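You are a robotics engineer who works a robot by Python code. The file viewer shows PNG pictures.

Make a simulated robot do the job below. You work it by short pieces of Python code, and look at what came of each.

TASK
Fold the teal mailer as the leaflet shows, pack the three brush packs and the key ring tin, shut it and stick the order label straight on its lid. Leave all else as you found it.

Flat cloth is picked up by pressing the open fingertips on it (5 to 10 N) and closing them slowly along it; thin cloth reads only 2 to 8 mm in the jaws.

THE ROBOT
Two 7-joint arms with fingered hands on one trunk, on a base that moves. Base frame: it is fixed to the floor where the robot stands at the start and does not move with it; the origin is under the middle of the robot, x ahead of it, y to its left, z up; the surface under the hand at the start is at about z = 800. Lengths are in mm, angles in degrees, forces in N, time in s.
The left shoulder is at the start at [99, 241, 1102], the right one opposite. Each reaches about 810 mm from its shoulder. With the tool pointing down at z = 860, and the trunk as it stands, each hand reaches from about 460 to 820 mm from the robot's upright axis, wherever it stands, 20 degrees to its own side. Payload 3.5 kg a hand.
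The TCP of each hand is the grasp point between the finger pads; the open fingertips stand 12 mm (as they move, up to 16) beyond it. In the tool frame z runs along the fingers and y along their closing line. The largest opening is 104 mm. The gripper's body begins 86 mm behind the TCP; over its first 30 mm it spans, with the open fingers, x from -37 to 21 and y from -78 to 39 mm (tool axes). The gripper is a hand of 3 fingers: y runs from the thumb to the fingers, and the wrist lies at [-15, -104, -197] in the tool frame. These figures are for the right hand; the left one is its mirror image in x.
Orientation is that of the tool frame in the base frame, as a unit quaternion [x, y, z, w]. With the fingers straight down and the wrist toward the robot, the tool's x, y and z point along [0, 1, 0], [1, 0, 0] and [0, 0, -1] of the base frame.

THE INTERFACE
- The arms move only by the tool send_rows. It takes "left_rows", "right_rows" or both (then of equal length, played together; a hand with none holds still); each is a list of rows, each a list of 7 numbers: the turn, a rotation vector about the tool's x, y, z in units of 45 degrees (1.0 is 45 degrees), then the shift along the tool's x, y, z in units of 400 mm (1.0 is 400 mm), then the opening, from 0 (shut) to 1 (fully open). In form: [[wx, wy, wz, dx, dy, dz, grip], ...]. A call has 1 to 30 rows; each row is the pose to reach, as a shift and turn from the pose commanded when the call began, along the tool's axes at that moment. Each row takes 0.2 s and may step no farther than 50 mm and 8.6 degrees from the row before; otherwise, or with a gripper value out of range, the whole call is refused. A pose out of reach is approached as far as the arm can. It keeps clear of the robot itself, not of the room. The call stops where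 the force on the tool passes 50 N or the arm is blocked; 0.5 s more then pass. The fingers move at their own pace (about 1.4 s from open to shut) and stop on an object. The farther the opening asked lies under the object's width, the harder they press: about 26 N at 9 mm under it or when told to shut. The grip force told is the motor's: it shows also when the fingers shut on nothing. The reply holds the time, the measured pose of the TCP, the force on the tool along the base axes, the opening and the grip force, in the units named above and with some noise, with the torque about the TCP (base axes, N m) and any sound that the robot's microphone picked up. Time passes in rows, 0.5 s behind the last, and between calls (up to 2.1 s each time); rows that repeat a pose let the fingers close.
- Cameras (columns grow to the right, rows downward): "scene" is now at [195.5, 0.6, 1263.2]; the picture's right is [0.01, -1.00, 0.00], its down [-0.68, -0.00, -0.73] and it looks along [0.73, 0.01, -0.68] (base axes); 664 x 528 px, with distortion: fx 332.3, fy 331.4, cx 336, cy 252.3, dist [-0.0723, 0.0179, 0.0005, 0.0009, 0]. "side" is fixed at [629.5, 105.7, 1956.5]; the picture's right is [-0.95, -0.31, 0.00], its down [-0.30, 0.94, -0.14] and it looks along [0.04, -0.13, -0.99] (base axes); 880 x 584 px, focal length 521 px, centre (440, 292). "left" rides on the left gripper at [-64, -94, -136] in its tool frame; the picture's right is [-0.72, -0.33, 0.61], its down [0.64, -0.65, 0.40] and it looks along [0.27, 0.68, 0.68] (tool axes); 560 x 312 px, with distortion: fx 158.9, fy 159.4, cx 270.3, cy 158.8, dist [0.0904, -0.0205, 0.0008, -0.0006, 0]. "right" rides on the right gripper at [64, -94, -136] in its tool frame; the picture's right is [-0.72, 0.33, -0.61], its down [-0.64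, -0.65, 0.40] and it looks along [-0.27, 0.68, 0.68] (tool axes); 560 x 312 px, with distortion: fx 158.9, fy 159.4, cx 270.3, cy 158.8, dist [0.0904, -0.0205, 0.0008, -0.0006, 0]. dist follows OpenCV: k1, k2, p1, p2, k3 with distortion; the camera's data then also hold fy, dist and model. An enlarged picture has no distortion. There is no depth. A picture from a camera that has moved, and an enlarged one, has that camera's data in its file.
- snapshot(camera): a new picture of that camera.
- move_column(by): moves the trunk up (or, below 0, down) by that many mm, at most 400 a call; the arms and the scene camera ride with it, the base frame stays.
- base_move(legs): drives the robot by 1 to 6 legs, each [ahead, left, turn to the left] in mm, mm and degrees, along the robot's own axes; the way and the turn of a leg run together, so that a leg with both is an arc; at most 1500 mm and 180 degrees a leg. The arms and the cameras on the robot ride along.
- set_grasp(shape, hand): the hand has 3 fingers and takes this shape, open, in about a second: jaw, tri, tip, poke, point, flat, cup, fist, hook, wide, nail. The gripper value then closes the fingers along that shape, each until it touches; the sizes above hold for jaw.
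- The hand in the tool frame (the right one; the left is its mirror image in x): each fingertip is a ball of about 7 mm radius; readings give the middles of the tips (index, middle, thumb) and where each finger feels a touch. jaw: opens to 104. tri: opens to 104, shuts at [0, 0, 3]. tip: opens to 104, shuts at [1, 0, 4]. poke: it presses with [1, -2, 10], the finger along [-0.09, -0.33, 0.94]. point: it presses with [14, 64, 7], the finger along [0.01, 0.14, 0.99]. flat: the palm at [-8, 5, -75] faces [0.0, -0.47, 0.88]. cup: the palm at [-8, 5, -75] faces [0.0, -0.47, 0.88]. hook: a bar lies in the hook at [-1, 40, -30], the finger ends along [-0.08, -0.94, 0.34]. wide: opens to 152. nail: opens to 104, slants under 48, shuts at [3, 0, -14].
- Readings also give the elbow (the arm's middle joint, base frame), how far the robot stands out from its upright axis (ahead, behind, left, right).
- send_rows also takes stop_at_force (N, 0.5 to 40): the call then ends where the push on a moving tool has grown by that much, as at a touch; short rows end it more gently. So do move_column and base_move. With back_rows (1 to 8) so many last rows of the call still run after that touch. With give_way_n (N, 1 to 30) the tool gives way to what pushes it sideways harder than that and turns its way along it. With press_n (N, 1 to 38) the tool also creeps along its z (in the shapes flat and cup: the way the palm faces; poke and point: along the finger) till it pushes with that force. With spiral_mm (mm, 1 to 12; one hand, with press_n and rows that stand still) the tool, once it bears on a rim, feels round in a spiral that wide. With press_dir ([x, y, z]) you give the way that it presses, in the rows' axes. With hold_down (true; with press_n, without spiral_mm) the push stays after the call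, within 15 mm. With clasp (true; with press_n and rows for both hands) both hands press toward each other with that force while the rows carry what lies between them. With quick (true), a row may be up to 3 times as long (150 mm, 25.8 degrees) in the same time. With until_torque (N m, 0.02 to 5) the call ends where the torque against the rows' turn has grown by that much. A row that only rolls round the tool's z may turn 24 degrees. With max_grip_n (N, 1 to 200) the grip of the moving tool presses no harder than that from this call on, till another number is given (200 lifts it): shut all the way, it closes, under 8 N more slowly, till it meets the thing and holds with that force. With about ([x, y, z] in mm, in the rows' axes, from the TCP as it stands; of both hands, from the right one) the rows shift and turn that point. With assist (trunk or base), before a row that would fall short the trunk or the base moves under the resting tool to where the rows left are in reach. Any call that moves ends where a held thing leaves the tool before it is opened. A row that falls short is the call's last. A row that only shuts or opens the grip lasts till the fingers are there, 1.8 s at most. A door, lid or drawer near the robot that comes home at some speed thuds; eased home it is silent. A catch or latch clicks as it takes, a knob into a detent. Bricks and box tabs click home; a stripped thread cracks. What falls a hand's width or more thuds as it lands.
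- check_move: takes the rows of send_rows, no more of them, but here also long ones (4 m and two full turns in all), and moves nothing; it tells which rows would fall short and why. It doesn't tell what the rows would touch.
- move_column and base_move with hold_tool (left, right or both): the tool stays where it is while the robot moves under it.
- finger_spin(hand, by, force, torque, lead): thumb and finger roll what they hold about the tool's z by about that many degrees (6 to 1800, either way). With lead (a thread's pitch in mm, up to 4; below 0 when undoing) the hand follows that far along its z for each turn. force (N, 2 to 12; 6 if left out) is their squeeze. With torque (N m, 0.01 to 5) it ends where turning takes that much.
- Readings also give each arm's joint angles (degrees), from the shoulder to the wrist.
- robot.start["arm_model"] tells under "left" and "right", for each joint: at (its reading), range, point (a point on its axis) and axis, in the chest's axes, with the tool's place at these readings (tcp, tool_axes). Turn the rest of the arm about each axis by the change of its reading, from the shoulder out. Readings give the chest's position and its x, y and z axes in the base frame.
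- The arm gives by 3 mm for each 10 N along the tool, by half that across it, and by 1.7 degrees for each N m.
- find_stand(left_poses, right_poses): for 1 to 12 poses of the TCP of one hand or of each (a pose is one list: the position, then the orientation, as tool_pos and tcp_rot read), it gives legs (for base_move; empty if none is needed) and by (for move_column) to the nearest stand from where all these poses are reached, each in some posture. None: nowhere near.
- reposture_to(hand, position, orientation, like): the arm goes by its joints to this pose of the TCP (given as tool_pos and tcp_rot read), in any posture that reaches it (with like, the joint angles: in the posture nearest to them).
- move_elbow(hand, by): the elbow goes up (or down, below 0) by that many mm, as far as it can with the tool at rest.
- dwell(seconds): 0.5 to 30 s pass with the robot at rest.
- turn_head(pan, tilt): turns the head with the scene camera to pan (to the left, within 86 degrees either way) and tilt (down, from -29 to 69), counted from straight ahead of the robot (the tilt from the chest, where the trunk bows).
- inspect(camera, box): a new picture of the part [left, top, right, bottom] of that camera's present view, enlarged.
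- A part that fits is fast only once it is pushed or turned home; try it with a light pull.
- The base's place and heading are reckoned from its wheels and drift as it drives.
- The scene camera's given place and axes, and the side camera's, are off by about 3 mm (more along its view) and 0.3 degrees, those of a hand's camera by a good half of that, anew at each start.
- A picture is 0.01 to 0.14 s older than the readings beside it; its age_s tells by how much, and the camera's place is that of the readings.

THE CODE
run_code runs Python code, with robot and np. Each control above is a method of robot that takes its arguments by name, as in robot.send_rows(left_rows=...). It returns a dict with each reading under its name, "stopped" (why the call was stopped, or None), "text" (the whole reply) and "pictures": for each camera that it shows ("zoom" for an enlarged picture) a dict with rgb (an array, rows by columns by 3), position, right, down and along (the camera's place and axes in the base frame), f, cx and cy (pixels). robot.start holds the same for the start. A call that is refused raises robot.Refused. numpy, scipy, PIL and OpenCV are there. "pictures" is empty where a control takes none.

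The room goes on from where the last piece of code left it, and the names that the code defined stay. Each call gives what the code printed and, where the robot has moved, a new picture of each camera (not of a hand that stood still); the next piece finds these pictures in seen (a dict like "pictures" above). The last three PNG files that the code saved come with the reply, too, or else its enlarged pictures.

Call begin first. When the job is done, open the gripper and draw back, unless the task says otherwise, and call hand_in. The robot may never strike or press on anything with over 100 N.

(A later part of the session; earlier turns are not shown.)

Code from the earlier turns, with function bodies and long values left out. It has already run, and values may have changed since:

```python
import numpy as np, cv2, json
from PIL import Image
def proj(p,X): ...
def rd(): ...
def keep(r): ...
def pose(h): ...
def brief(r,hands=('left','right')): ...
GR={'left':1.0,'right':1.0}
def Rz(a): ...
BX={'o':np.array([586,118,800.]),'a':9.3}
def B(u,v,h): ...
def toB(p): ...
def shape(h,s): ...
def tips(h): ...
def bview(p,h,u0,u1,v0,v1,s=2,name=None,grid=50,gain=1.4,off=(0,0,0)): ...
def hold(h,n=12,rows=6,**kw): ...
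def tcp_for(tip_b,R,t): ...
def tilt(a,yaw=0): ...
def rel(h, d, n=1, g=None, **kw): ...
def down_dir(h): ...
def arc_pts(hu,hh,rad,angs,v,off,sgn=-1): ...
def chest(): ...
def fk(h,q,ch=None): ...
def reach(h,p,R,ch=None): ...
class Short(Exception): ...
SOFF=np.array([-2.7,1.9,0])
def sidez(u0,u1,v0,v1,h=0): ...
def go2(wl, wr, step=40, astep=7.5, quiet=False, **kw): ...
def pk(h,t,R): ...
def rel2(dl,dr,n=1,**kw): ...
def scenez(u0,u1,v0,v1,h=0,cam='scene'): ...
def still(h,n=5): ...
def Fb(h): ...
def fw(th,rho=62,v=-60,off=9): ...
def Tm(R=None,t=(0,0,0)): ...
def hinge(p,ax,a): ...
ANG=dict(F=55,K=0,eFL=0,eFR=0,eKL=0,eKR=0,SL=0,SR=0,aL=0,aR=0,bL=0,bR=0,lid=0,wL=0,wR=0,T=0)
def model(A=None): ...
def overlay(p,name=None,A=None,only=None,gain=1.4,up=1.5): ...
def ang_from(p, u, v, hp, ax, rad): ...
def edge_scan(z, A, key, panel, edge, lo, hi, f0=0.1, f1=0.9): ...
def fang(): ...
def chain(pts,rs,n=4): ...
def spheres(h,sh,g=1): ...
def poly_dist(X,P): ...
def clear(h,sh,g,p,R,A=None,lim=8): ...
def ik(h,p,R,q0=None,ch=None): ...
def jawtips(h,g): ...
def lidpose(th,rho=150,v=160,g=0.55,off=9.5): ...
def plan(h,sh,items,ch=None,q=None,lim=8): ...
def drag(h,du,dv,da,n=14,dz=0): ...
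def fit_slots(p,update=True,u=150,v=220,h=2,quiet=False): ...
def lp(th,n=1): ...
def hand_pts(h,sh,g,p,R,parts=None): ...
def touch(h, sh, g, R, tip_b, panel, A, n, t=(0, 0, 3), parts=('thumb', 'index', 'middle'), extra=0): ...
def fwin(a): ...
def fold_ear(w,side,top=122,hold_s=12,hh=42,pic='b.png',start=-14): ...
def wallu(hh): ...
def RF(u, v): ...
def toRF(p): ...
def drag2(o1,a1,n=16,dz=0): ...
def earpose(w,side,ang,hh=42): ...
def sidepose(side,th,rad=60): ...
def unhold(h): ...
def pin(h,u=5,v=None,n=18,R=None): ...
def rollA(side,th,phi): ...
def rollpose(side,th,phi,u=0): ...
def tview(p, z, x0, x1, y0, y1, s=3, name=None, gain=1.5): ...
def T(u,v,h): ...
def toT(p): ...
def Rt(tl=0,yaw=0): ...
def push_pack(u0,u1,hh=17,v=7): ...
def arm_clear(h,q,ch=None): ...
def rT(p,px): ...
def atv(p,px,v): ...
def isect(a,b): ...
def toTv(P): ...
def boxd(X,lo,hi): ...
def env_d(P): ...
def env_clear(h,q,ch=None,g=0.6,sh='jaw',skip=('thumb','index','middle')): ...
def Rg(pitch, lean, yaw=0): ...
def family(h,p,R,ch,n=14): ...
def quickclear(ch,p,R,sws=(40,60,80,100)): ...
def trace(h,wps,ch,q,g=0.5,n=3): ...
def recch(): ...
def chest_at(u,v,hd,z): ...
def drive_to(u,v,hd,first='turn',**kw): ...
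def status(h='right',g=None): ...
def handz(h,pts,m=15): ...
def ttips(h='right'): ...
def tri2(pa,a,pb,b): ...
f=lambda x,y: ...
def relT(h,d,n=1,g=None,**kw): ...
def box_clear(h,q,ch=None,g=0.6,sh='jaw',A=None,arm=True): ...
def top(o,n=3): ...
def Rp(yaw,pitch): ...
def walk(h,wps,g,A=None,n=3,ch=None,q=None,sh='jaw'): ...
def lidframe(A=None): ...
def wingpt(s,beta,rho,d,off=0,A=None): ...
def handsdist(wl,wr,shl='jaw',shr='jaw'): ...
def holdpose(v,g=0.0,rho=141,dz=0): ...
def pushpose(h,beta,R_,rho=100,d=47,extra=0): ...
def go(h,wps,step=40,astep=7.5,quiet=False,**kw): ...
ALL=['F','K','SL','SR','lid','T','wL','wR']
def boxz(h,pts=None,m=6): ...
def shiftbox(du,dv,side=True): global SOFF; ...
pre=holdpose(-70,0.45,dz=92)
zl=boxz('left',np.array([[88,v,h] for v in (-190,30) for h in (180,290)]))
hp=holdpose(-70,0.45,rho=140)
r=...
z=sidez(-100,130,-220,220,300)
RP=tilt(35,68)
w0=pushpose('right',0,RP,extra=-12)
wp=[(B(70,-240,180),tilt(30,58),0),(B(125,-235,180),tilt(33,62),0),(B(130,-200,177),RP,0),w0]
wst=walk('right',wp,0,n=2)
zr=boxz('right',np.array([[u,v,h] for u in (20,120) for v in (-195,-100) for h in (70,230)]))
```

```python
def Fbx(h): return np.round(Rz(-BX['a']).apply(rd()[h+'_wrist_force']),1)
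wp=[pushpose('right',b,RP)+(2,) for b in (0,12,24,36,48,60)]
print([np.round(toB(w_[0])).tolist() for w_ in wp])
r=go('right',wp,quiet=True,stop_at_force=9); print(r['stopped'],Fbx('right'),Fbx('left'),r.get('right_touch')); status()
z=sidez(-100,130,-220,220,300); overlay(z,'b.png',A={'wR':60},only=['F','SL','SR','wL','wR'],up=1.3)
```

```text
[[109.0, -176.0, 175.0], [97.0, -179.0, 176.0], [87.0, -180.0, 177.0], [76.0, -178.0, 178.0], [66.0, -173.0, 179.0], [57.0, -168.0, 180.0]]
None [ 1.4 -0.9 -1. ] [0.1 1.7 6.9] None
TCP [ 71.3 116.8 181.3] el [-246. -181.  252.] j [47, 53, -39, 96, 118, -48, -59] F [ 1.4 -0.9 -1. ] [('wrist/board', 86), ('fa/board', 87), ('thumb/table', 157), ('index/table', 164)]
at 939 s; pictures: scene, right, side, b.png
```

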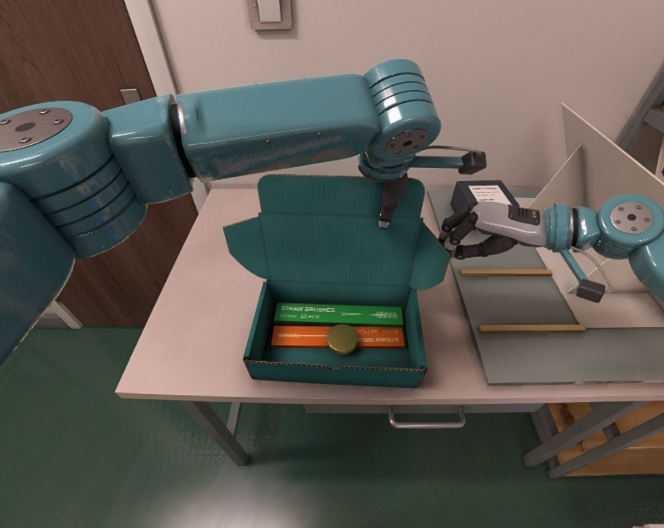

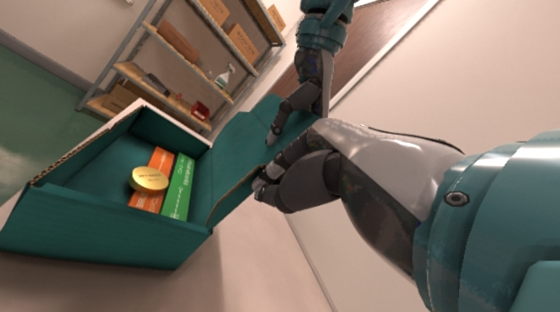

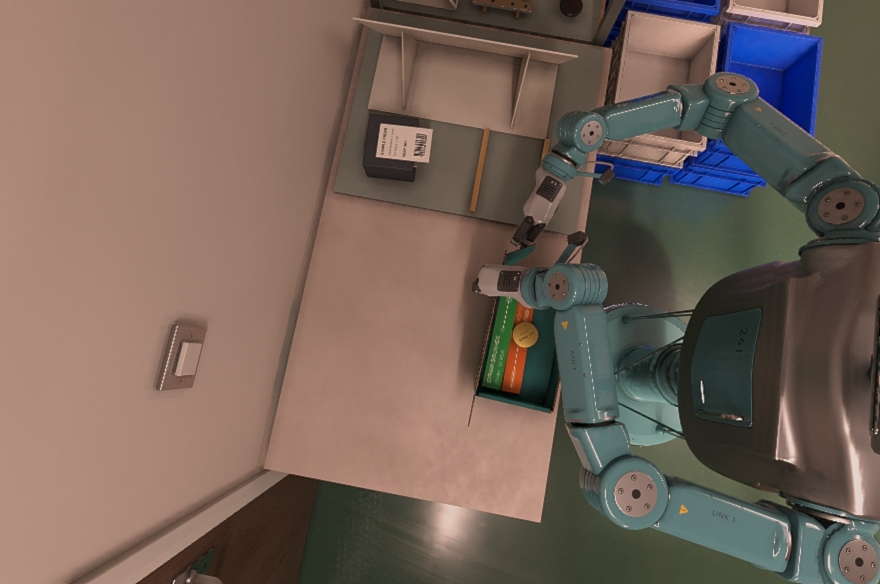

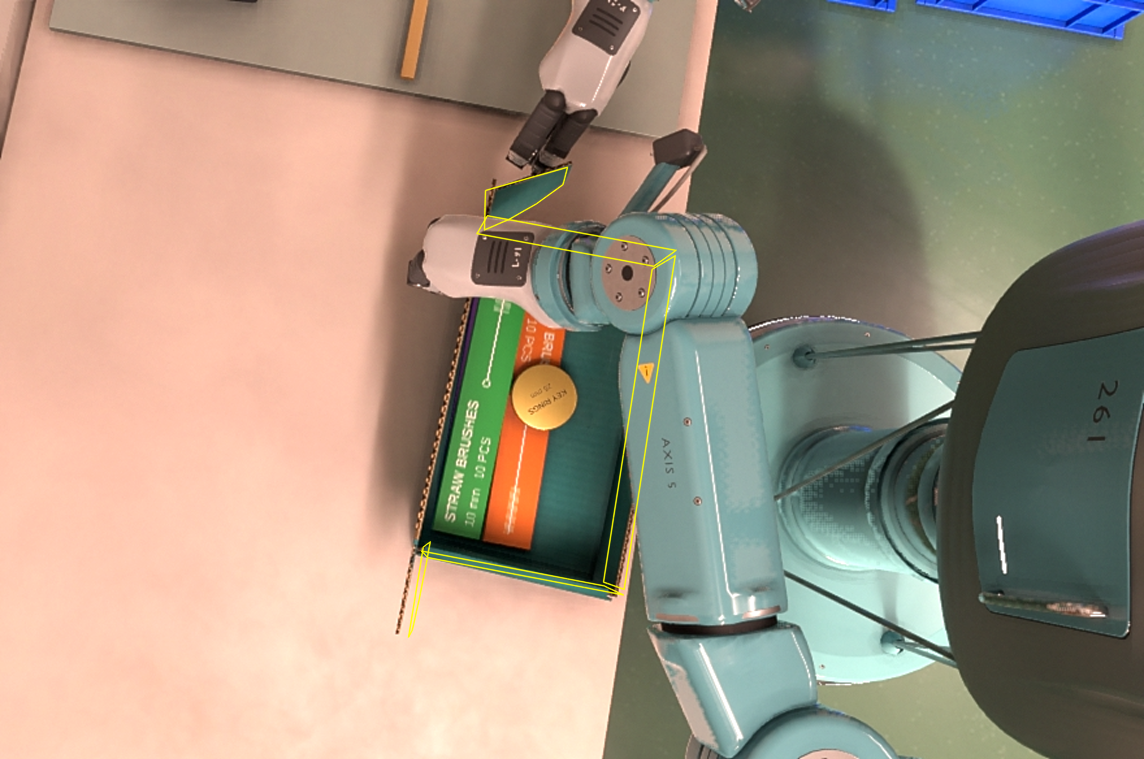

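```python
def rotbox(da,pu=0,pv=0):
    pw=B(pu,pv,0); BX['a']+=da; BX['o']=pw-Rz(BX['a']).apply([pu,pv,0])
rotbox(-2.0,94,-70)
hold('left',10.5,rows=6)
RP=tilt(35,68)
wp=[pushpose('right',b,RP)+(2,) for b in (70,82,94,105)]
r=go('right',wp,quiet=True,stop_at_force=9); print(r['stopped'],Fbx('right'),Fbx('left'),r.get('right_touch'))
r=keep(robot.dwell(seconds=3)); print(Fbx('right'),Fbx('left'))
def wingview(k,angs,name,cam='side'):
    s=1 if k=='wL' else -1
    z=sidez(10,110,min(s*90,s*175),max(s*90,s*175),230) if cam=='side' else scenez(10,110,min(s*90,s*175),max(s*90,s*175),230,cam)
    up=900/max(z['rgb'].shape[:2]); im=cv2.resize(np.clip(z['rgb']*1.6,0,255).astype(np.uint8),None,fx=up,fy=up,interpolation=cv2.INTER_CUBIC)
    for a_ in angs:
        P=model({k:a_})[k]; uv=(proj(z,[B(*P[j]) for j in (5,4)])+0.5)*up-0.5
        cv2.circle(im,tuple(np.round(uv[1]).astype(int).tolist()),2,(255,255,0),-1); cv2.putText(im,str(a_),(int(uv[1][0])+6,int(uv[1][1])+4),0,0.45,(255,255,0),1)
    cv2.circle(im,tuple(np.round(uv[0]).astype(int).tolist()),3,(255,0,0),-1)
    if name: Image.fromarray(im).save(name)
    return im
a=wingview('wR',range(60,130,10),None)
wp=[pushpose('right',b,RP)+(2,) for b in (95,85,72,55)]
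r=go('right',wp,quiet=True); r=keep(robot.dwell(seconds=1))
b=wingview('wR',range(60,130,10),None); Image.fromarray(np.hstack([a,b])).save('a.png')
c=wingview('wR',range(60,130,10),'b.png','scene')
```

```text
t=940.7 stop=None
 left p=[ 577.1  -74.2 1015.1] F=[-0.7  0.2 10.1] w=6.2 gf=26.4 y=[0.99, 0.12, -0.08] z=[-0.08, -0.01, -1.0] j=[102, -2, -90, 73, 63, -82, 76]
  left joints allow a turn about the tool's z of: [100.0, -40.0]
None [ 0.4 -2.1  0.2] [-0.3  1.3 10.6] [None, [-10.9, 21.8, -1.7], None]
[-1.6 -1.2 -0.4] [ 0.9 -0.7  9.4]
at 949 s; pictures: scene, side, a.png, b.png
```

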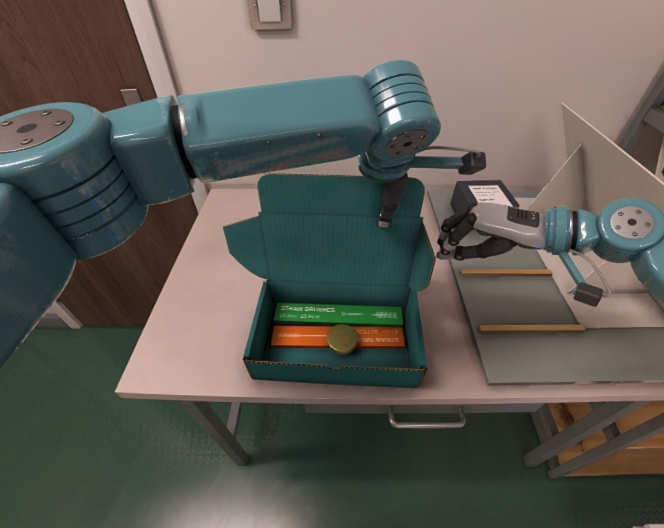

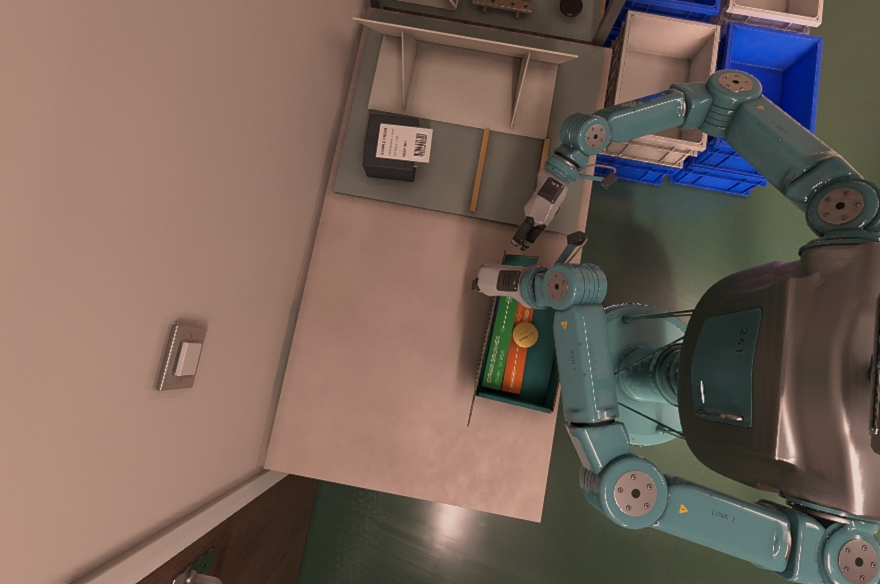

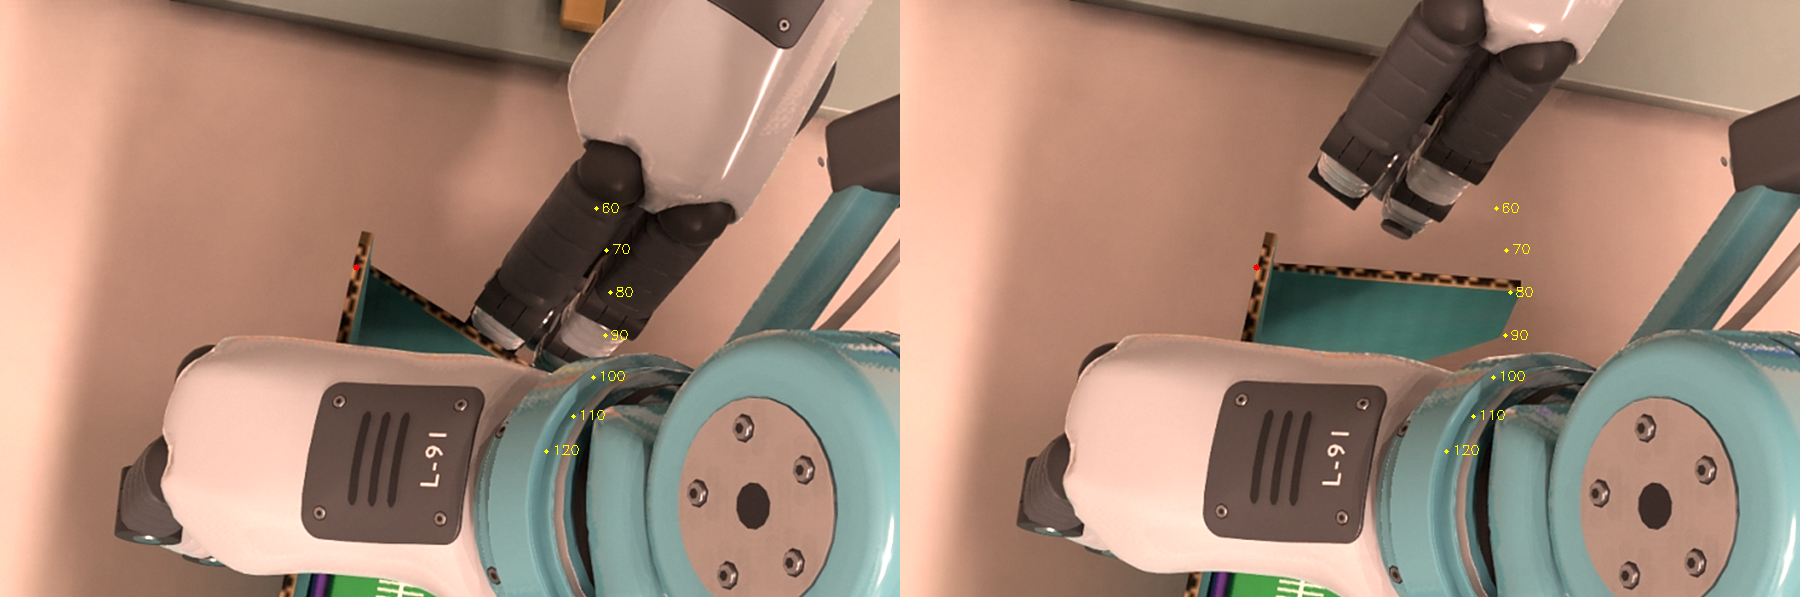

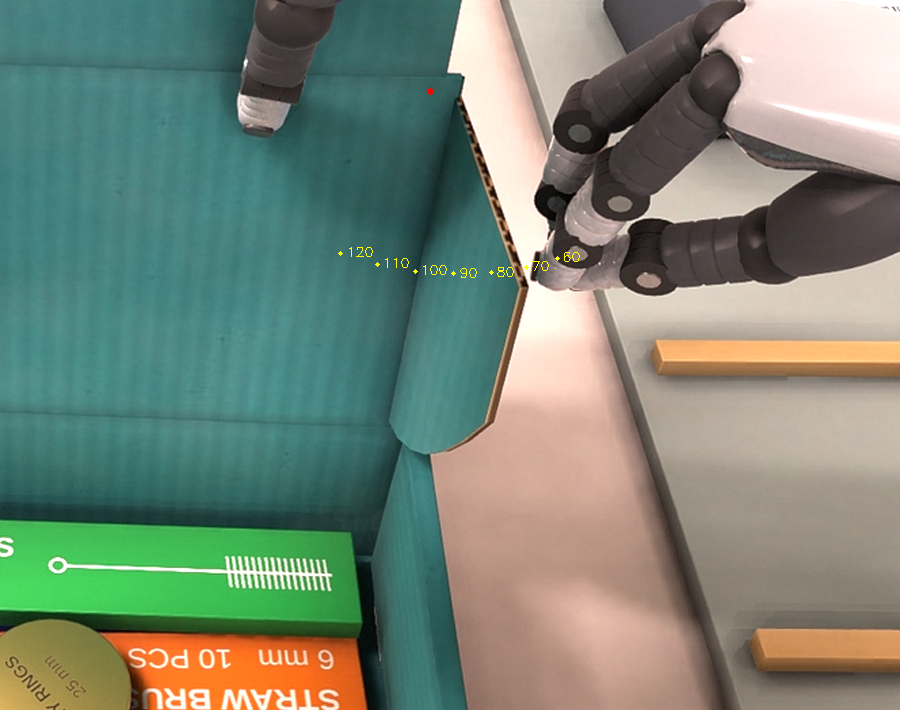

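```python
wp=[pushpose('right',b,RP)+(2,) for b in (72,85,97,108,116.5)]
print(handsdist((*pose('left'),0),wp[-1]))
r=go('right',wp,quiet=True,stop_at_force=9); print(r['stopped'],Fbx('right'),Fbx('left'),r.get('right_touch'))
r=keep(robot.dwell(seconds=3)); print(Fbx('right'),Fbx('left'))
wp=[pushpose('right',b,RP)+(2,) for b in (106,96,86,74,58)]
r=go('right',wp,quiet=True); r=keep(robot.dwell(seconds=1))
b=wingview('wR',range(60,130,10),'a.png')
```

```text
36.779927768522576
None [-0.6 -3.5  0. ] [ 1.2 -1.7 11.9] [None, [-12.1, 21.2, -1.6], None]
[-0.4 -1.9  0.4] [ 1.1 -0.8 11.4]
at 959 s; pictures: scene, right, side, a.png
```

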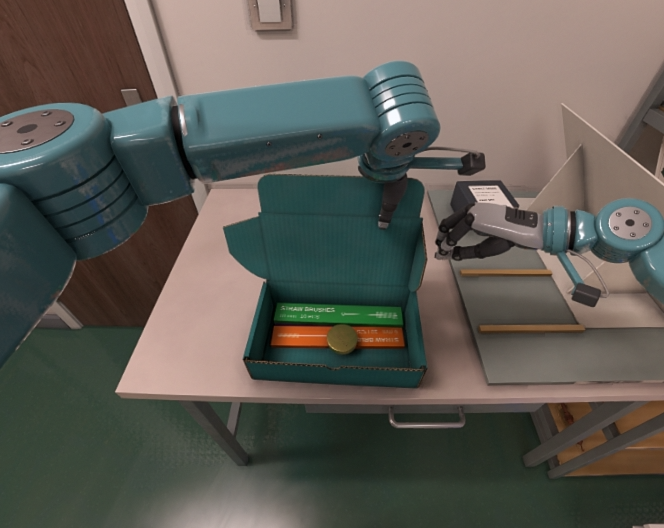

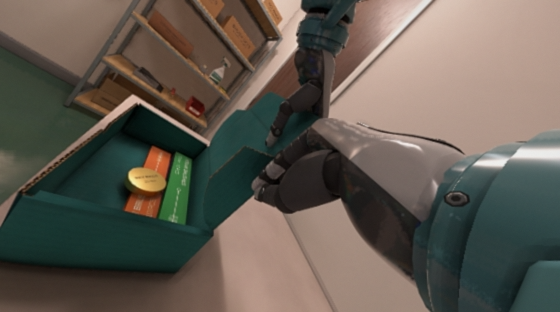

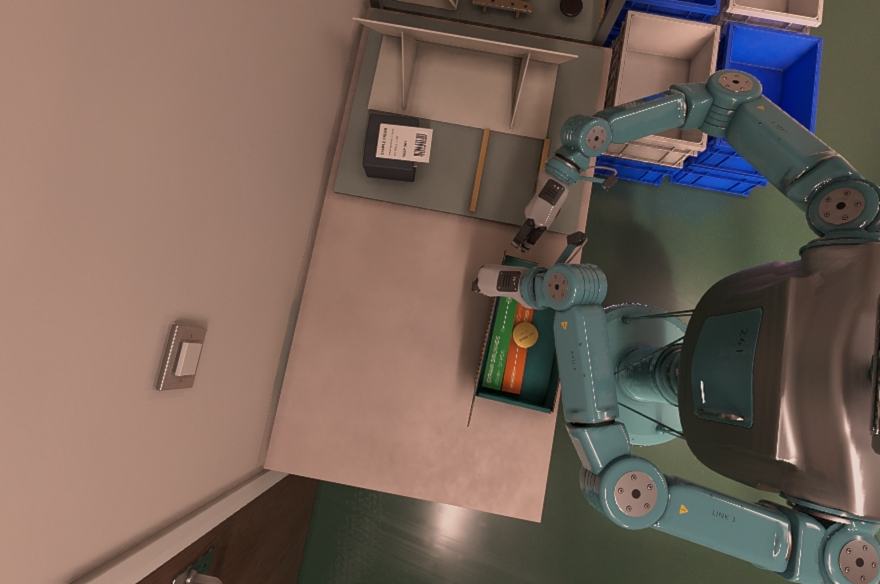

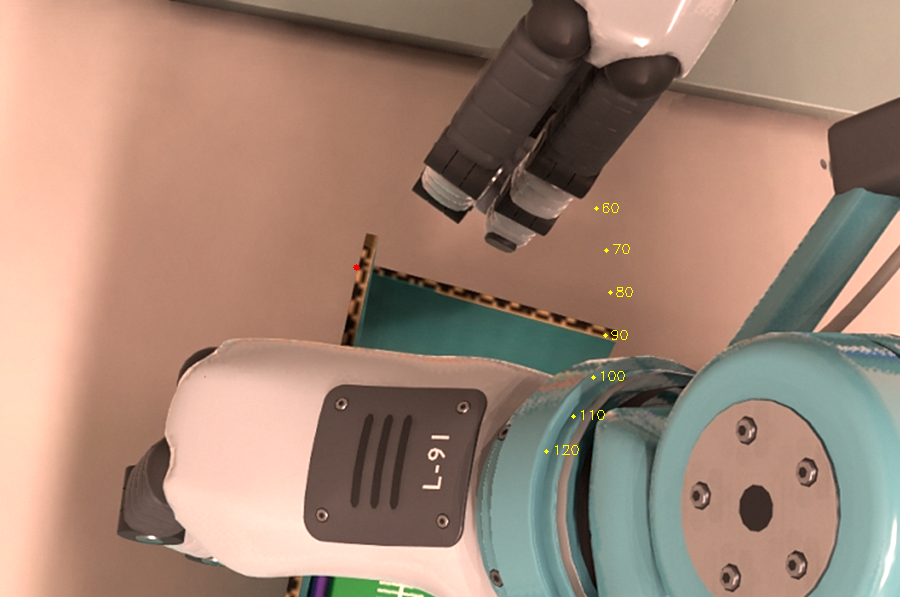

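```python
ANG['wR']=89.5
r=rel('left',[0,0,2.5],2); print(Fbx('left'))
r=rel('left',[1,0,0],6,g=0.42); r=rel('left',[8,0,98],5); brief(r,('left',))
RPL=tilt(35,-68)
wp=[(B(60,100,335),tilt(5,-15),0.42),(B(50,250,300),tilt(20,-40),0),(B(60,270,200),tilt(30,-58),0)]
assert walk('left',wp,0.42,n=2)>12
go('left',wp,quiet=True); brief(rd(),('left',))
z=sidez(-100,130,-220,220,300); overlay(z,'b.png',only=ALL,up=1.3)
a=bview(z,75,-100,110,-160,160,3,'a.png',grid=20)
```

```text
[ 0.3 -2.   7.3]
t=964.2 stop=None
 left p=[ 587.1  -72.3 1110.6] F=[ 0.3  0.5 -0.4] w=42.0 gf=0.1 y=[0.99, 0.13, -0.08] z=[-0.08, -0.01, -1.0] j=[110, -4, -83, 64, 68, -88, 68]
  left joints allow a turn about the tool's z of: [90.0, -30.0]
[ 98. 301. 323.] d448 e0 [118, 17, -93, 91, 75, -78, 68] [('index/T', 23), ('middle/T', 24), ('thumb/T', 52)]
[ 80. 386. 335.] d389 e0 [117, 38, -90, 108, 74, -73, 58] [('middle/T', 39), ('index/T', 40), ('thumb/T', 73)]
[ 78. 462. 318.] d360 e0 [107, 58, -83, 115, 75, -58, 35] [('index/T', 52), ('middle/T', 60), ('thumb/T', 93)]
[ 76. 537. 300.] d376 e0 [94, 73, -75, 111, 97, -44, -4] [('index/T', 105), ('index/wL', 113), ('middle/T', 114)]
[ 81. 547. 250.] d404 e0 [70, 72, -58, 104, 113, -41, -34] [('index/wL', 74), ('middle/wL', 77), ('thumb/wL', 102)]
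[ 86. 556. 200.] d445 e0 [51, 64, -40, 92, 124, -50, -60] [('index/wL', 52), ('middle/wL', 56), ('thumb/wL', 99)]
t=967.2 stop=None
 left p=[512.8 264.1 997.7] F=[-0.5  1.2 -0.3] w=0.1 gf=26.5 y=[0.52, -0.69, 0.5] z=[0.3, -0.4, -0.86] j=[69, 70, -66, 93, 139, -42, -68]
  left joints allow a turn about the tool's z of: [130.0, -20.0]
at 967 s; pictures: scene, left, side, b.png, a.png
```

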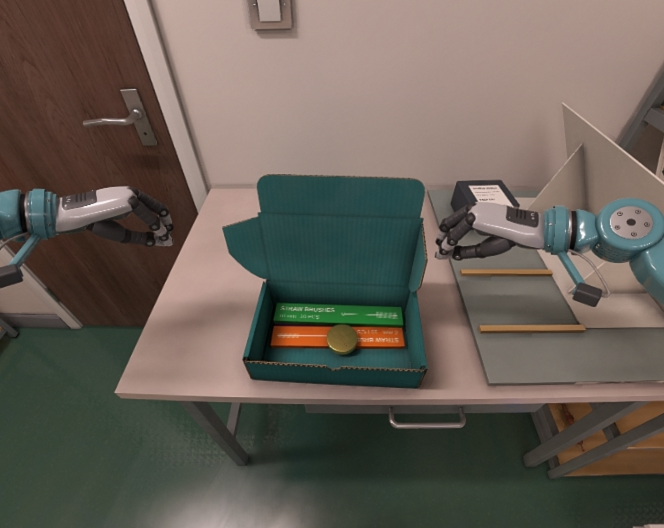

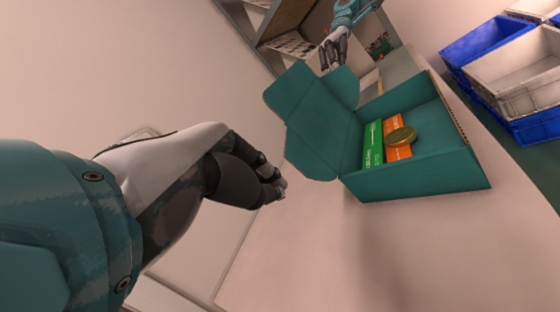

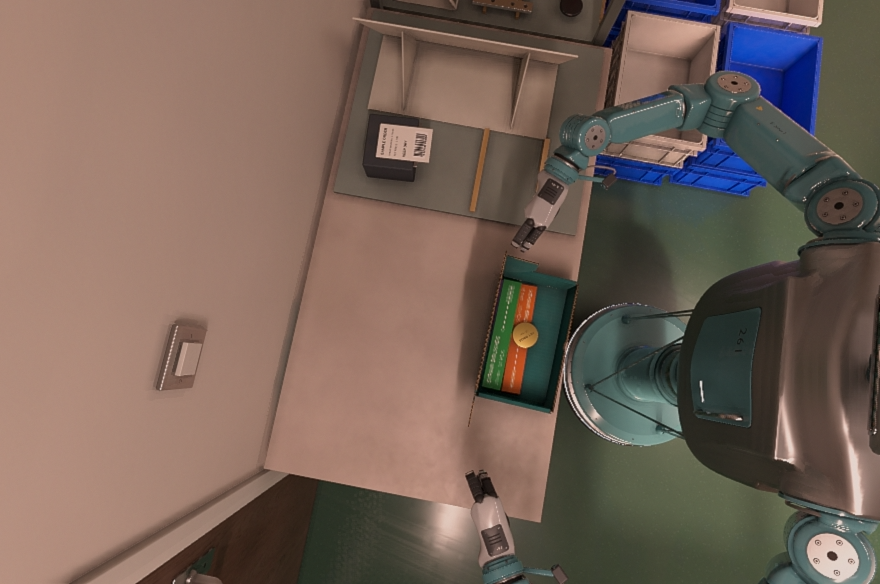

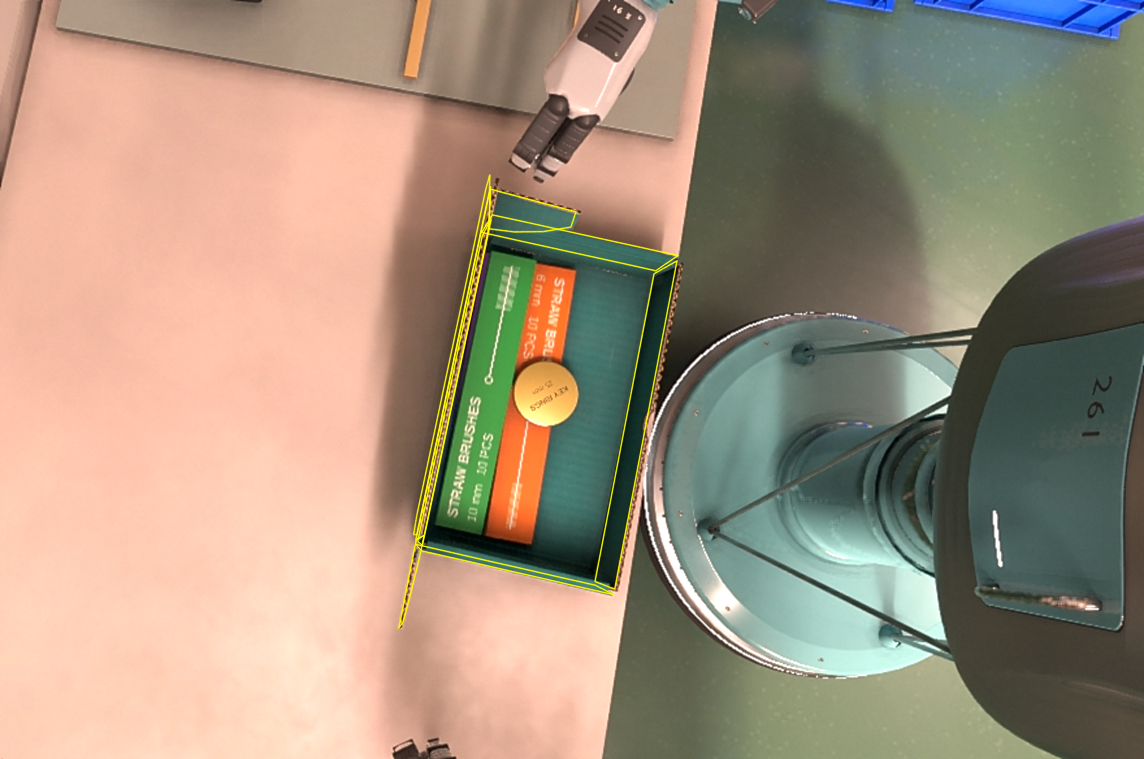

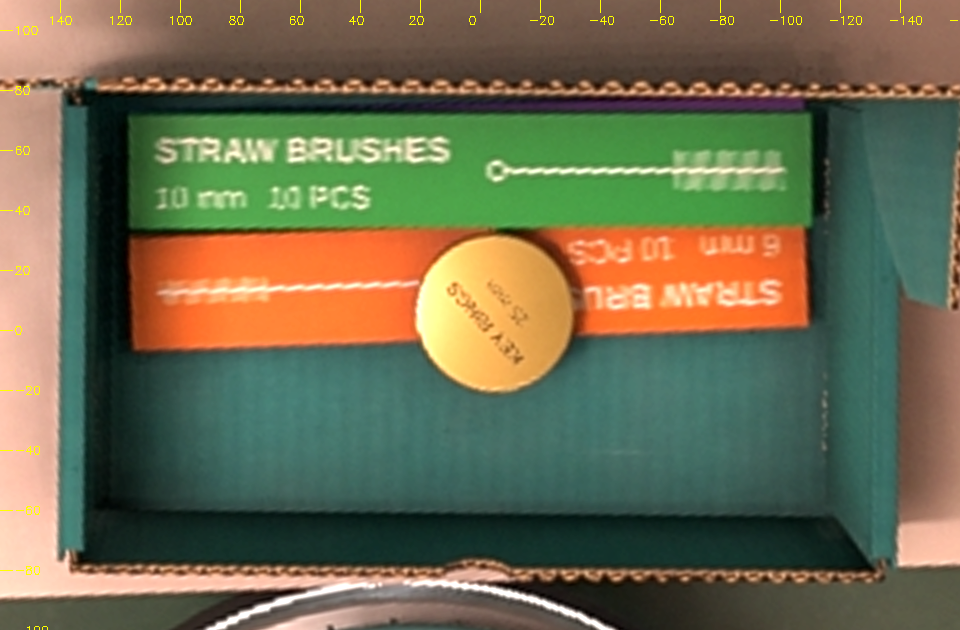

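```python
rotbox(-0.6); shiftbox(-2,0,side=False); ANG['lid']=-4.7
hp=holdpose(70,0.45,rho=140); pre=holdpose(70,0.45,dz=92)
wp=[(B(52,-185,200),tilt(33,64),0),(B(45,-170,300),tilt(15,35),0.2),(B(55,-80,335),tilt(3,10),0.45),pre]
wst=walk('right',wp,0.45,n=2); print(wst)
assert wst>8
go('right',wp,quiet=True,step=35); brief(rd(),('right',))
zr=boxz('right',np.array([[88,v,h] for v in (190,-30) for h in (180,290)])); overlay(zr,'a.png',only=ALL,up=2.3)
```

```text
[ 64. 111. 191.] d408 e0 [42, 53, -31, 102, 109, -47, -49] [('index/wR', 11), ('middle/wR', 17), ('middle/lid', 20)]
[ 58. 102. 200.] d395 e0 [37, 52, -24, 106, 102, -50, -42] [('index/wR', 22), ('middle/wR', 28), ('middle/lid', 32)]
[ 55. 109. 250.] d345 e0 [47, 53, -26, 119, 75, -59, -2] [('middle/T', 33), ('index/T', 35), ('middle/lid', 44)]
[ 52. 117. 300.] d329 e0 [69, 50, -38, 123, 64, -78, 26] [('index/T', 42), ('middle/T', 45), ('index/lid', 80)]
[ 59. 162. 318.] d347 e0 [96, 44, -66, 118, 63, -82, 52] [('middle/T', 28), ('index/T', 30), ('thumb/T', 75)]
[ 66. 206. 335.] d390 e0 [119, 31, -89, 107, 73, -82, 70] [('middle/T', 38), ('index/T', 39), ('thumb/T', 77)]
[ 93. 280. 323.] d457 e0 [122, 14, -96, 88, 79, -79, 74] [('index/T', 23), ('middle/T', 23), ('thumb/T', 52)]
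[120. 354. 310.] d531 e0 [118, -5, -96, 60, 82, -82, 69] [('index/T', 27), ('middle/T', 27), ('thumb/T', 28)]
11.320542061211906
t=970.7 stop=None
 right p=[ 573.8   67.5 1110.4] F=[0.2 0.3 0.7] w=46.0 gf=0.1 y=[0.99, 0.07, -0.1] z=[-0.1, -0.02, -0.99] j=[107, -7, -76, 59, 62, -94, 65]
  right joints allow a turn about the tool's z of: [30.0, -80.0]
at 971 s; pictures: scene, right, side, a.png
```

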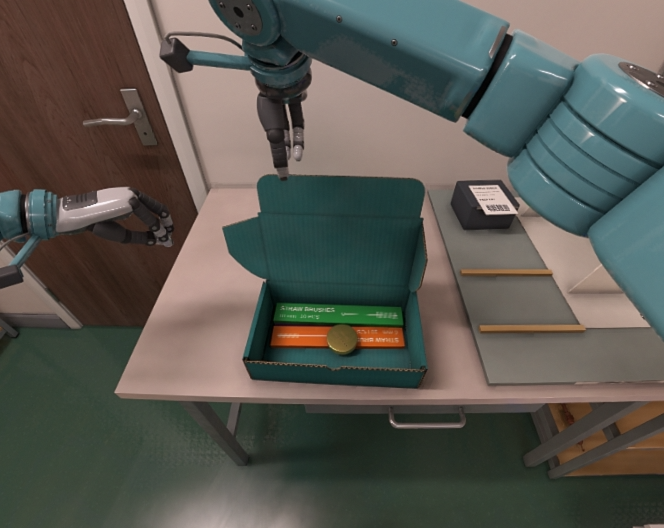

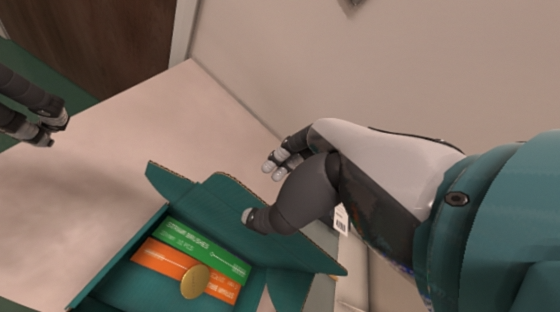

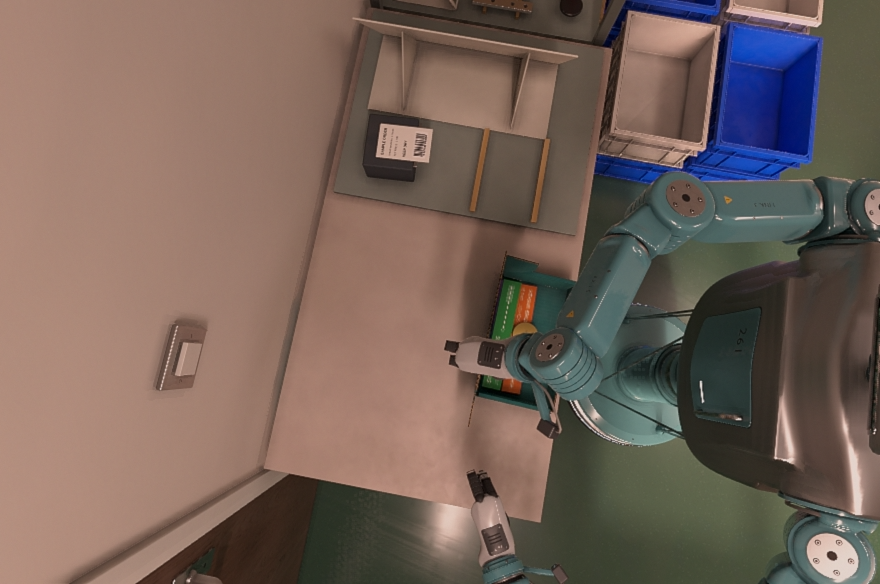

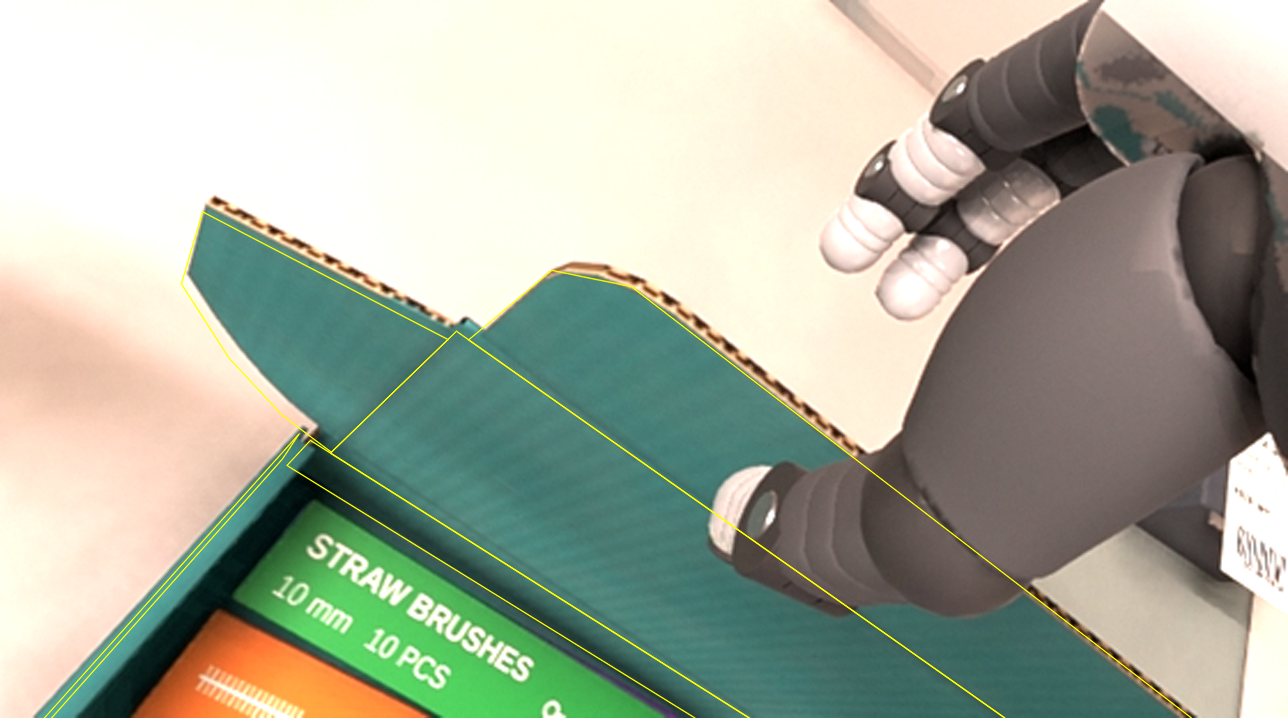

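```python
_model0=model
def model(A=None):
    M=_model0(A)
    for k in ('lid','T','wL','wR'): M[k]=M[k]+[0,0,3]
    M['K'][1:3]+=[0,0,3]
    return M
hp=holdpose(70,0.45,rho=139)
r=go('right',[hp+(8,)],stop_at_force=4,quiet=True); print(toB(pose('right')[0]),r['stopped'])
assert not r['stopped']
rows=[[0,0,0,0,0,0,g] for g in [0.35,0.25,0.18,0.12,0.06,0,0,0,0,0]]
r=keep(robot.send_rows(right_rows=rows,max_grip_n=200)); GR['right']=0; brief(r,('right',)); tp=tips('right'); print(tp,r.get('right_touch'))
um=(tp[:2,0].mean()+tp[2,0])/2; hm=tp[:,2].mean(); ANG['lid']=round(float(1-np.degrees(np.arctan2(um-78.3,hm-78))),1); print(ANG['lid'])
hold('right',10,rows=8)
w0=pushpose('left',0,RPL,extra=-12)
wp=[(B(125,250,185),tilt(33,-62),0),(B(132,200,180),RPL,0),w0]
wst=walk('left',wp,0,n=1); assert wst>5
go('left',wp,quiet=True,step=25); print(tips('left'))
zr=boxz('left',np.array([[u,v,h] for u in (20,120) for v in (195,100) for h in (70,230)])); overlay(zr,'a.png',only=ALL,up=2.3)
```

```text
[ 94.7  68.8 218. ] None
t=979.1 stop=None
 right p=[ 566.7   62.8 1019.3] F=[ 0.3 -0.3  2.8] w=4.7 gf=25.8 y=[0.99, 0.08, -0.1] z=[-0.1, -0.01, -0.99] j=[102, -2, -88, 71, 62, -85, 75]
  right joints allow a turn about the tool's z of: [40.0, -100.0]
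[[ 99.7  80.3 215.6]
 [100.   57.  216.4]
 [ 87.9  69.5 219.3]] [[12.8, 1.4, 3.0], [-10.0, 2.1, 2.1], [3.2, -1.0, 1.2]]
-5.4
t=981.0 stop=None
 right p=[ 567.3   65.8 1018.6] F=[0.7 1.1 9.2] w=5.6 gf=25.8 y=[0.99, 0.08, -0.09] z=[-0.09, 0.0, -1.0] j=[101, -2, -88, 71, 62, -84, 76]
  right joints allow a turn about the tool's z of: [40.0, -100.0]
[151. 533. 185.] d511 e0 [63, 49, -47, 69, 127, -59, -71] [('index/wL', 50), ('thumb/wL', 62), ('middle/wL', 64)]
[156. 482. 180.] d519 e0 [60, 38, -36, 65, 116, -66, -70] [('index/wL', 27), ('thumb/wL', 32), ('middle/wL', 45)]
[143. 459. 176.] d502 e0 [53, 34, -26, 72, 106, -67, -64] [('thumb/wL', 9), ('index/wL', 13), ('middle/wL', 32)]
[[116.8 170.1 175.4]
 [131.4 177.  177.9]
 [122.4 176.1 176. ]]
at 984 s; pictures: scene, right, left, side, a.png
```

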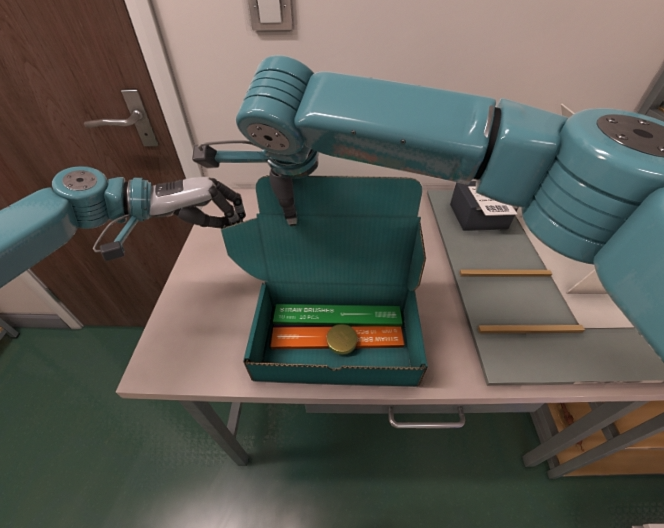

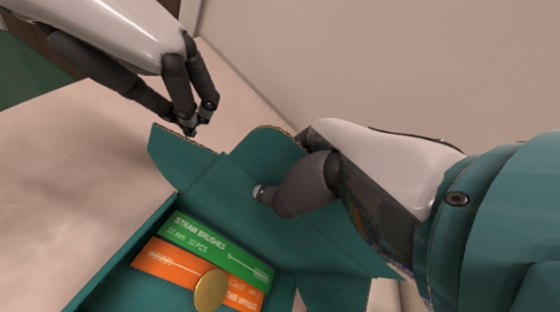

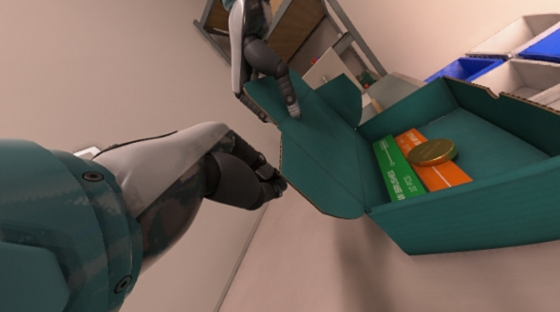

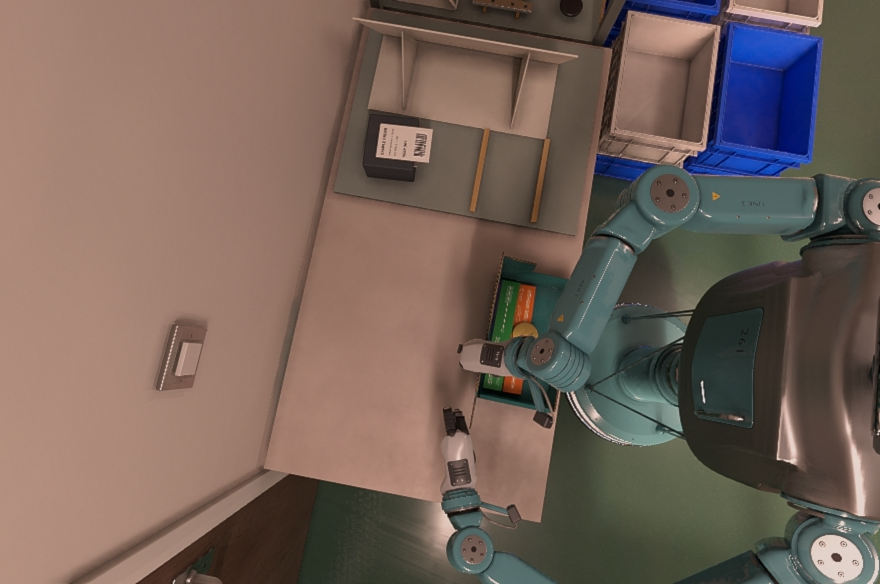

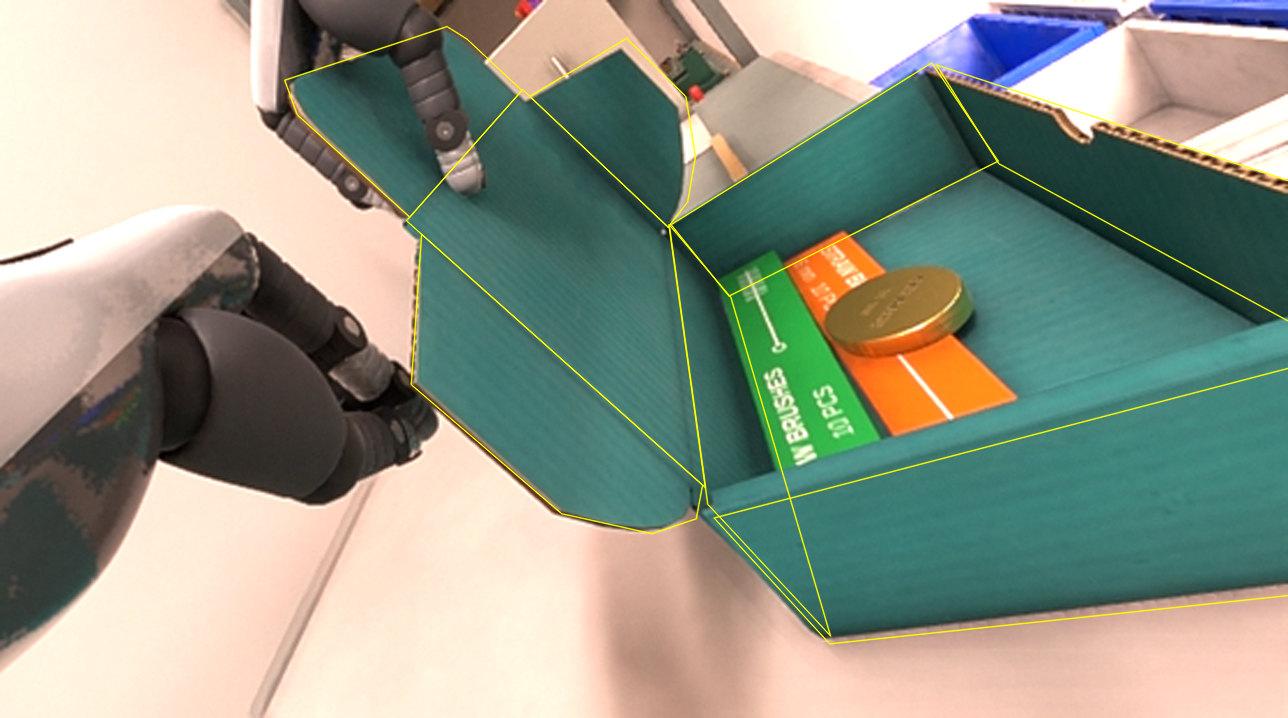

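```python
rotbox(1.0,94,70)
wp=[pushpose('left',b,RPL)+(2,) for b in (0,12,24,36,48,60)]
r=go('left',wp,quiet=True,stop_at_force=9); print(r['stopped'],Fbx('left'),Fbx('right'),r.get('left_touch'))
z=sidez(-100,130,-220,220,300); overlay(z,'b.png',A={'wL':60},only=['F','SL','SR','wL','wR'],up=1.3)
a=bview(z,75,-100,110,-160,160,3,'a.png',grid=20)
```

```text
None [2.4 1.1 1.5] [-0.7  1.3 10.6] None
at 987 s; pictures: scene, left, side, b.png, a.png
```

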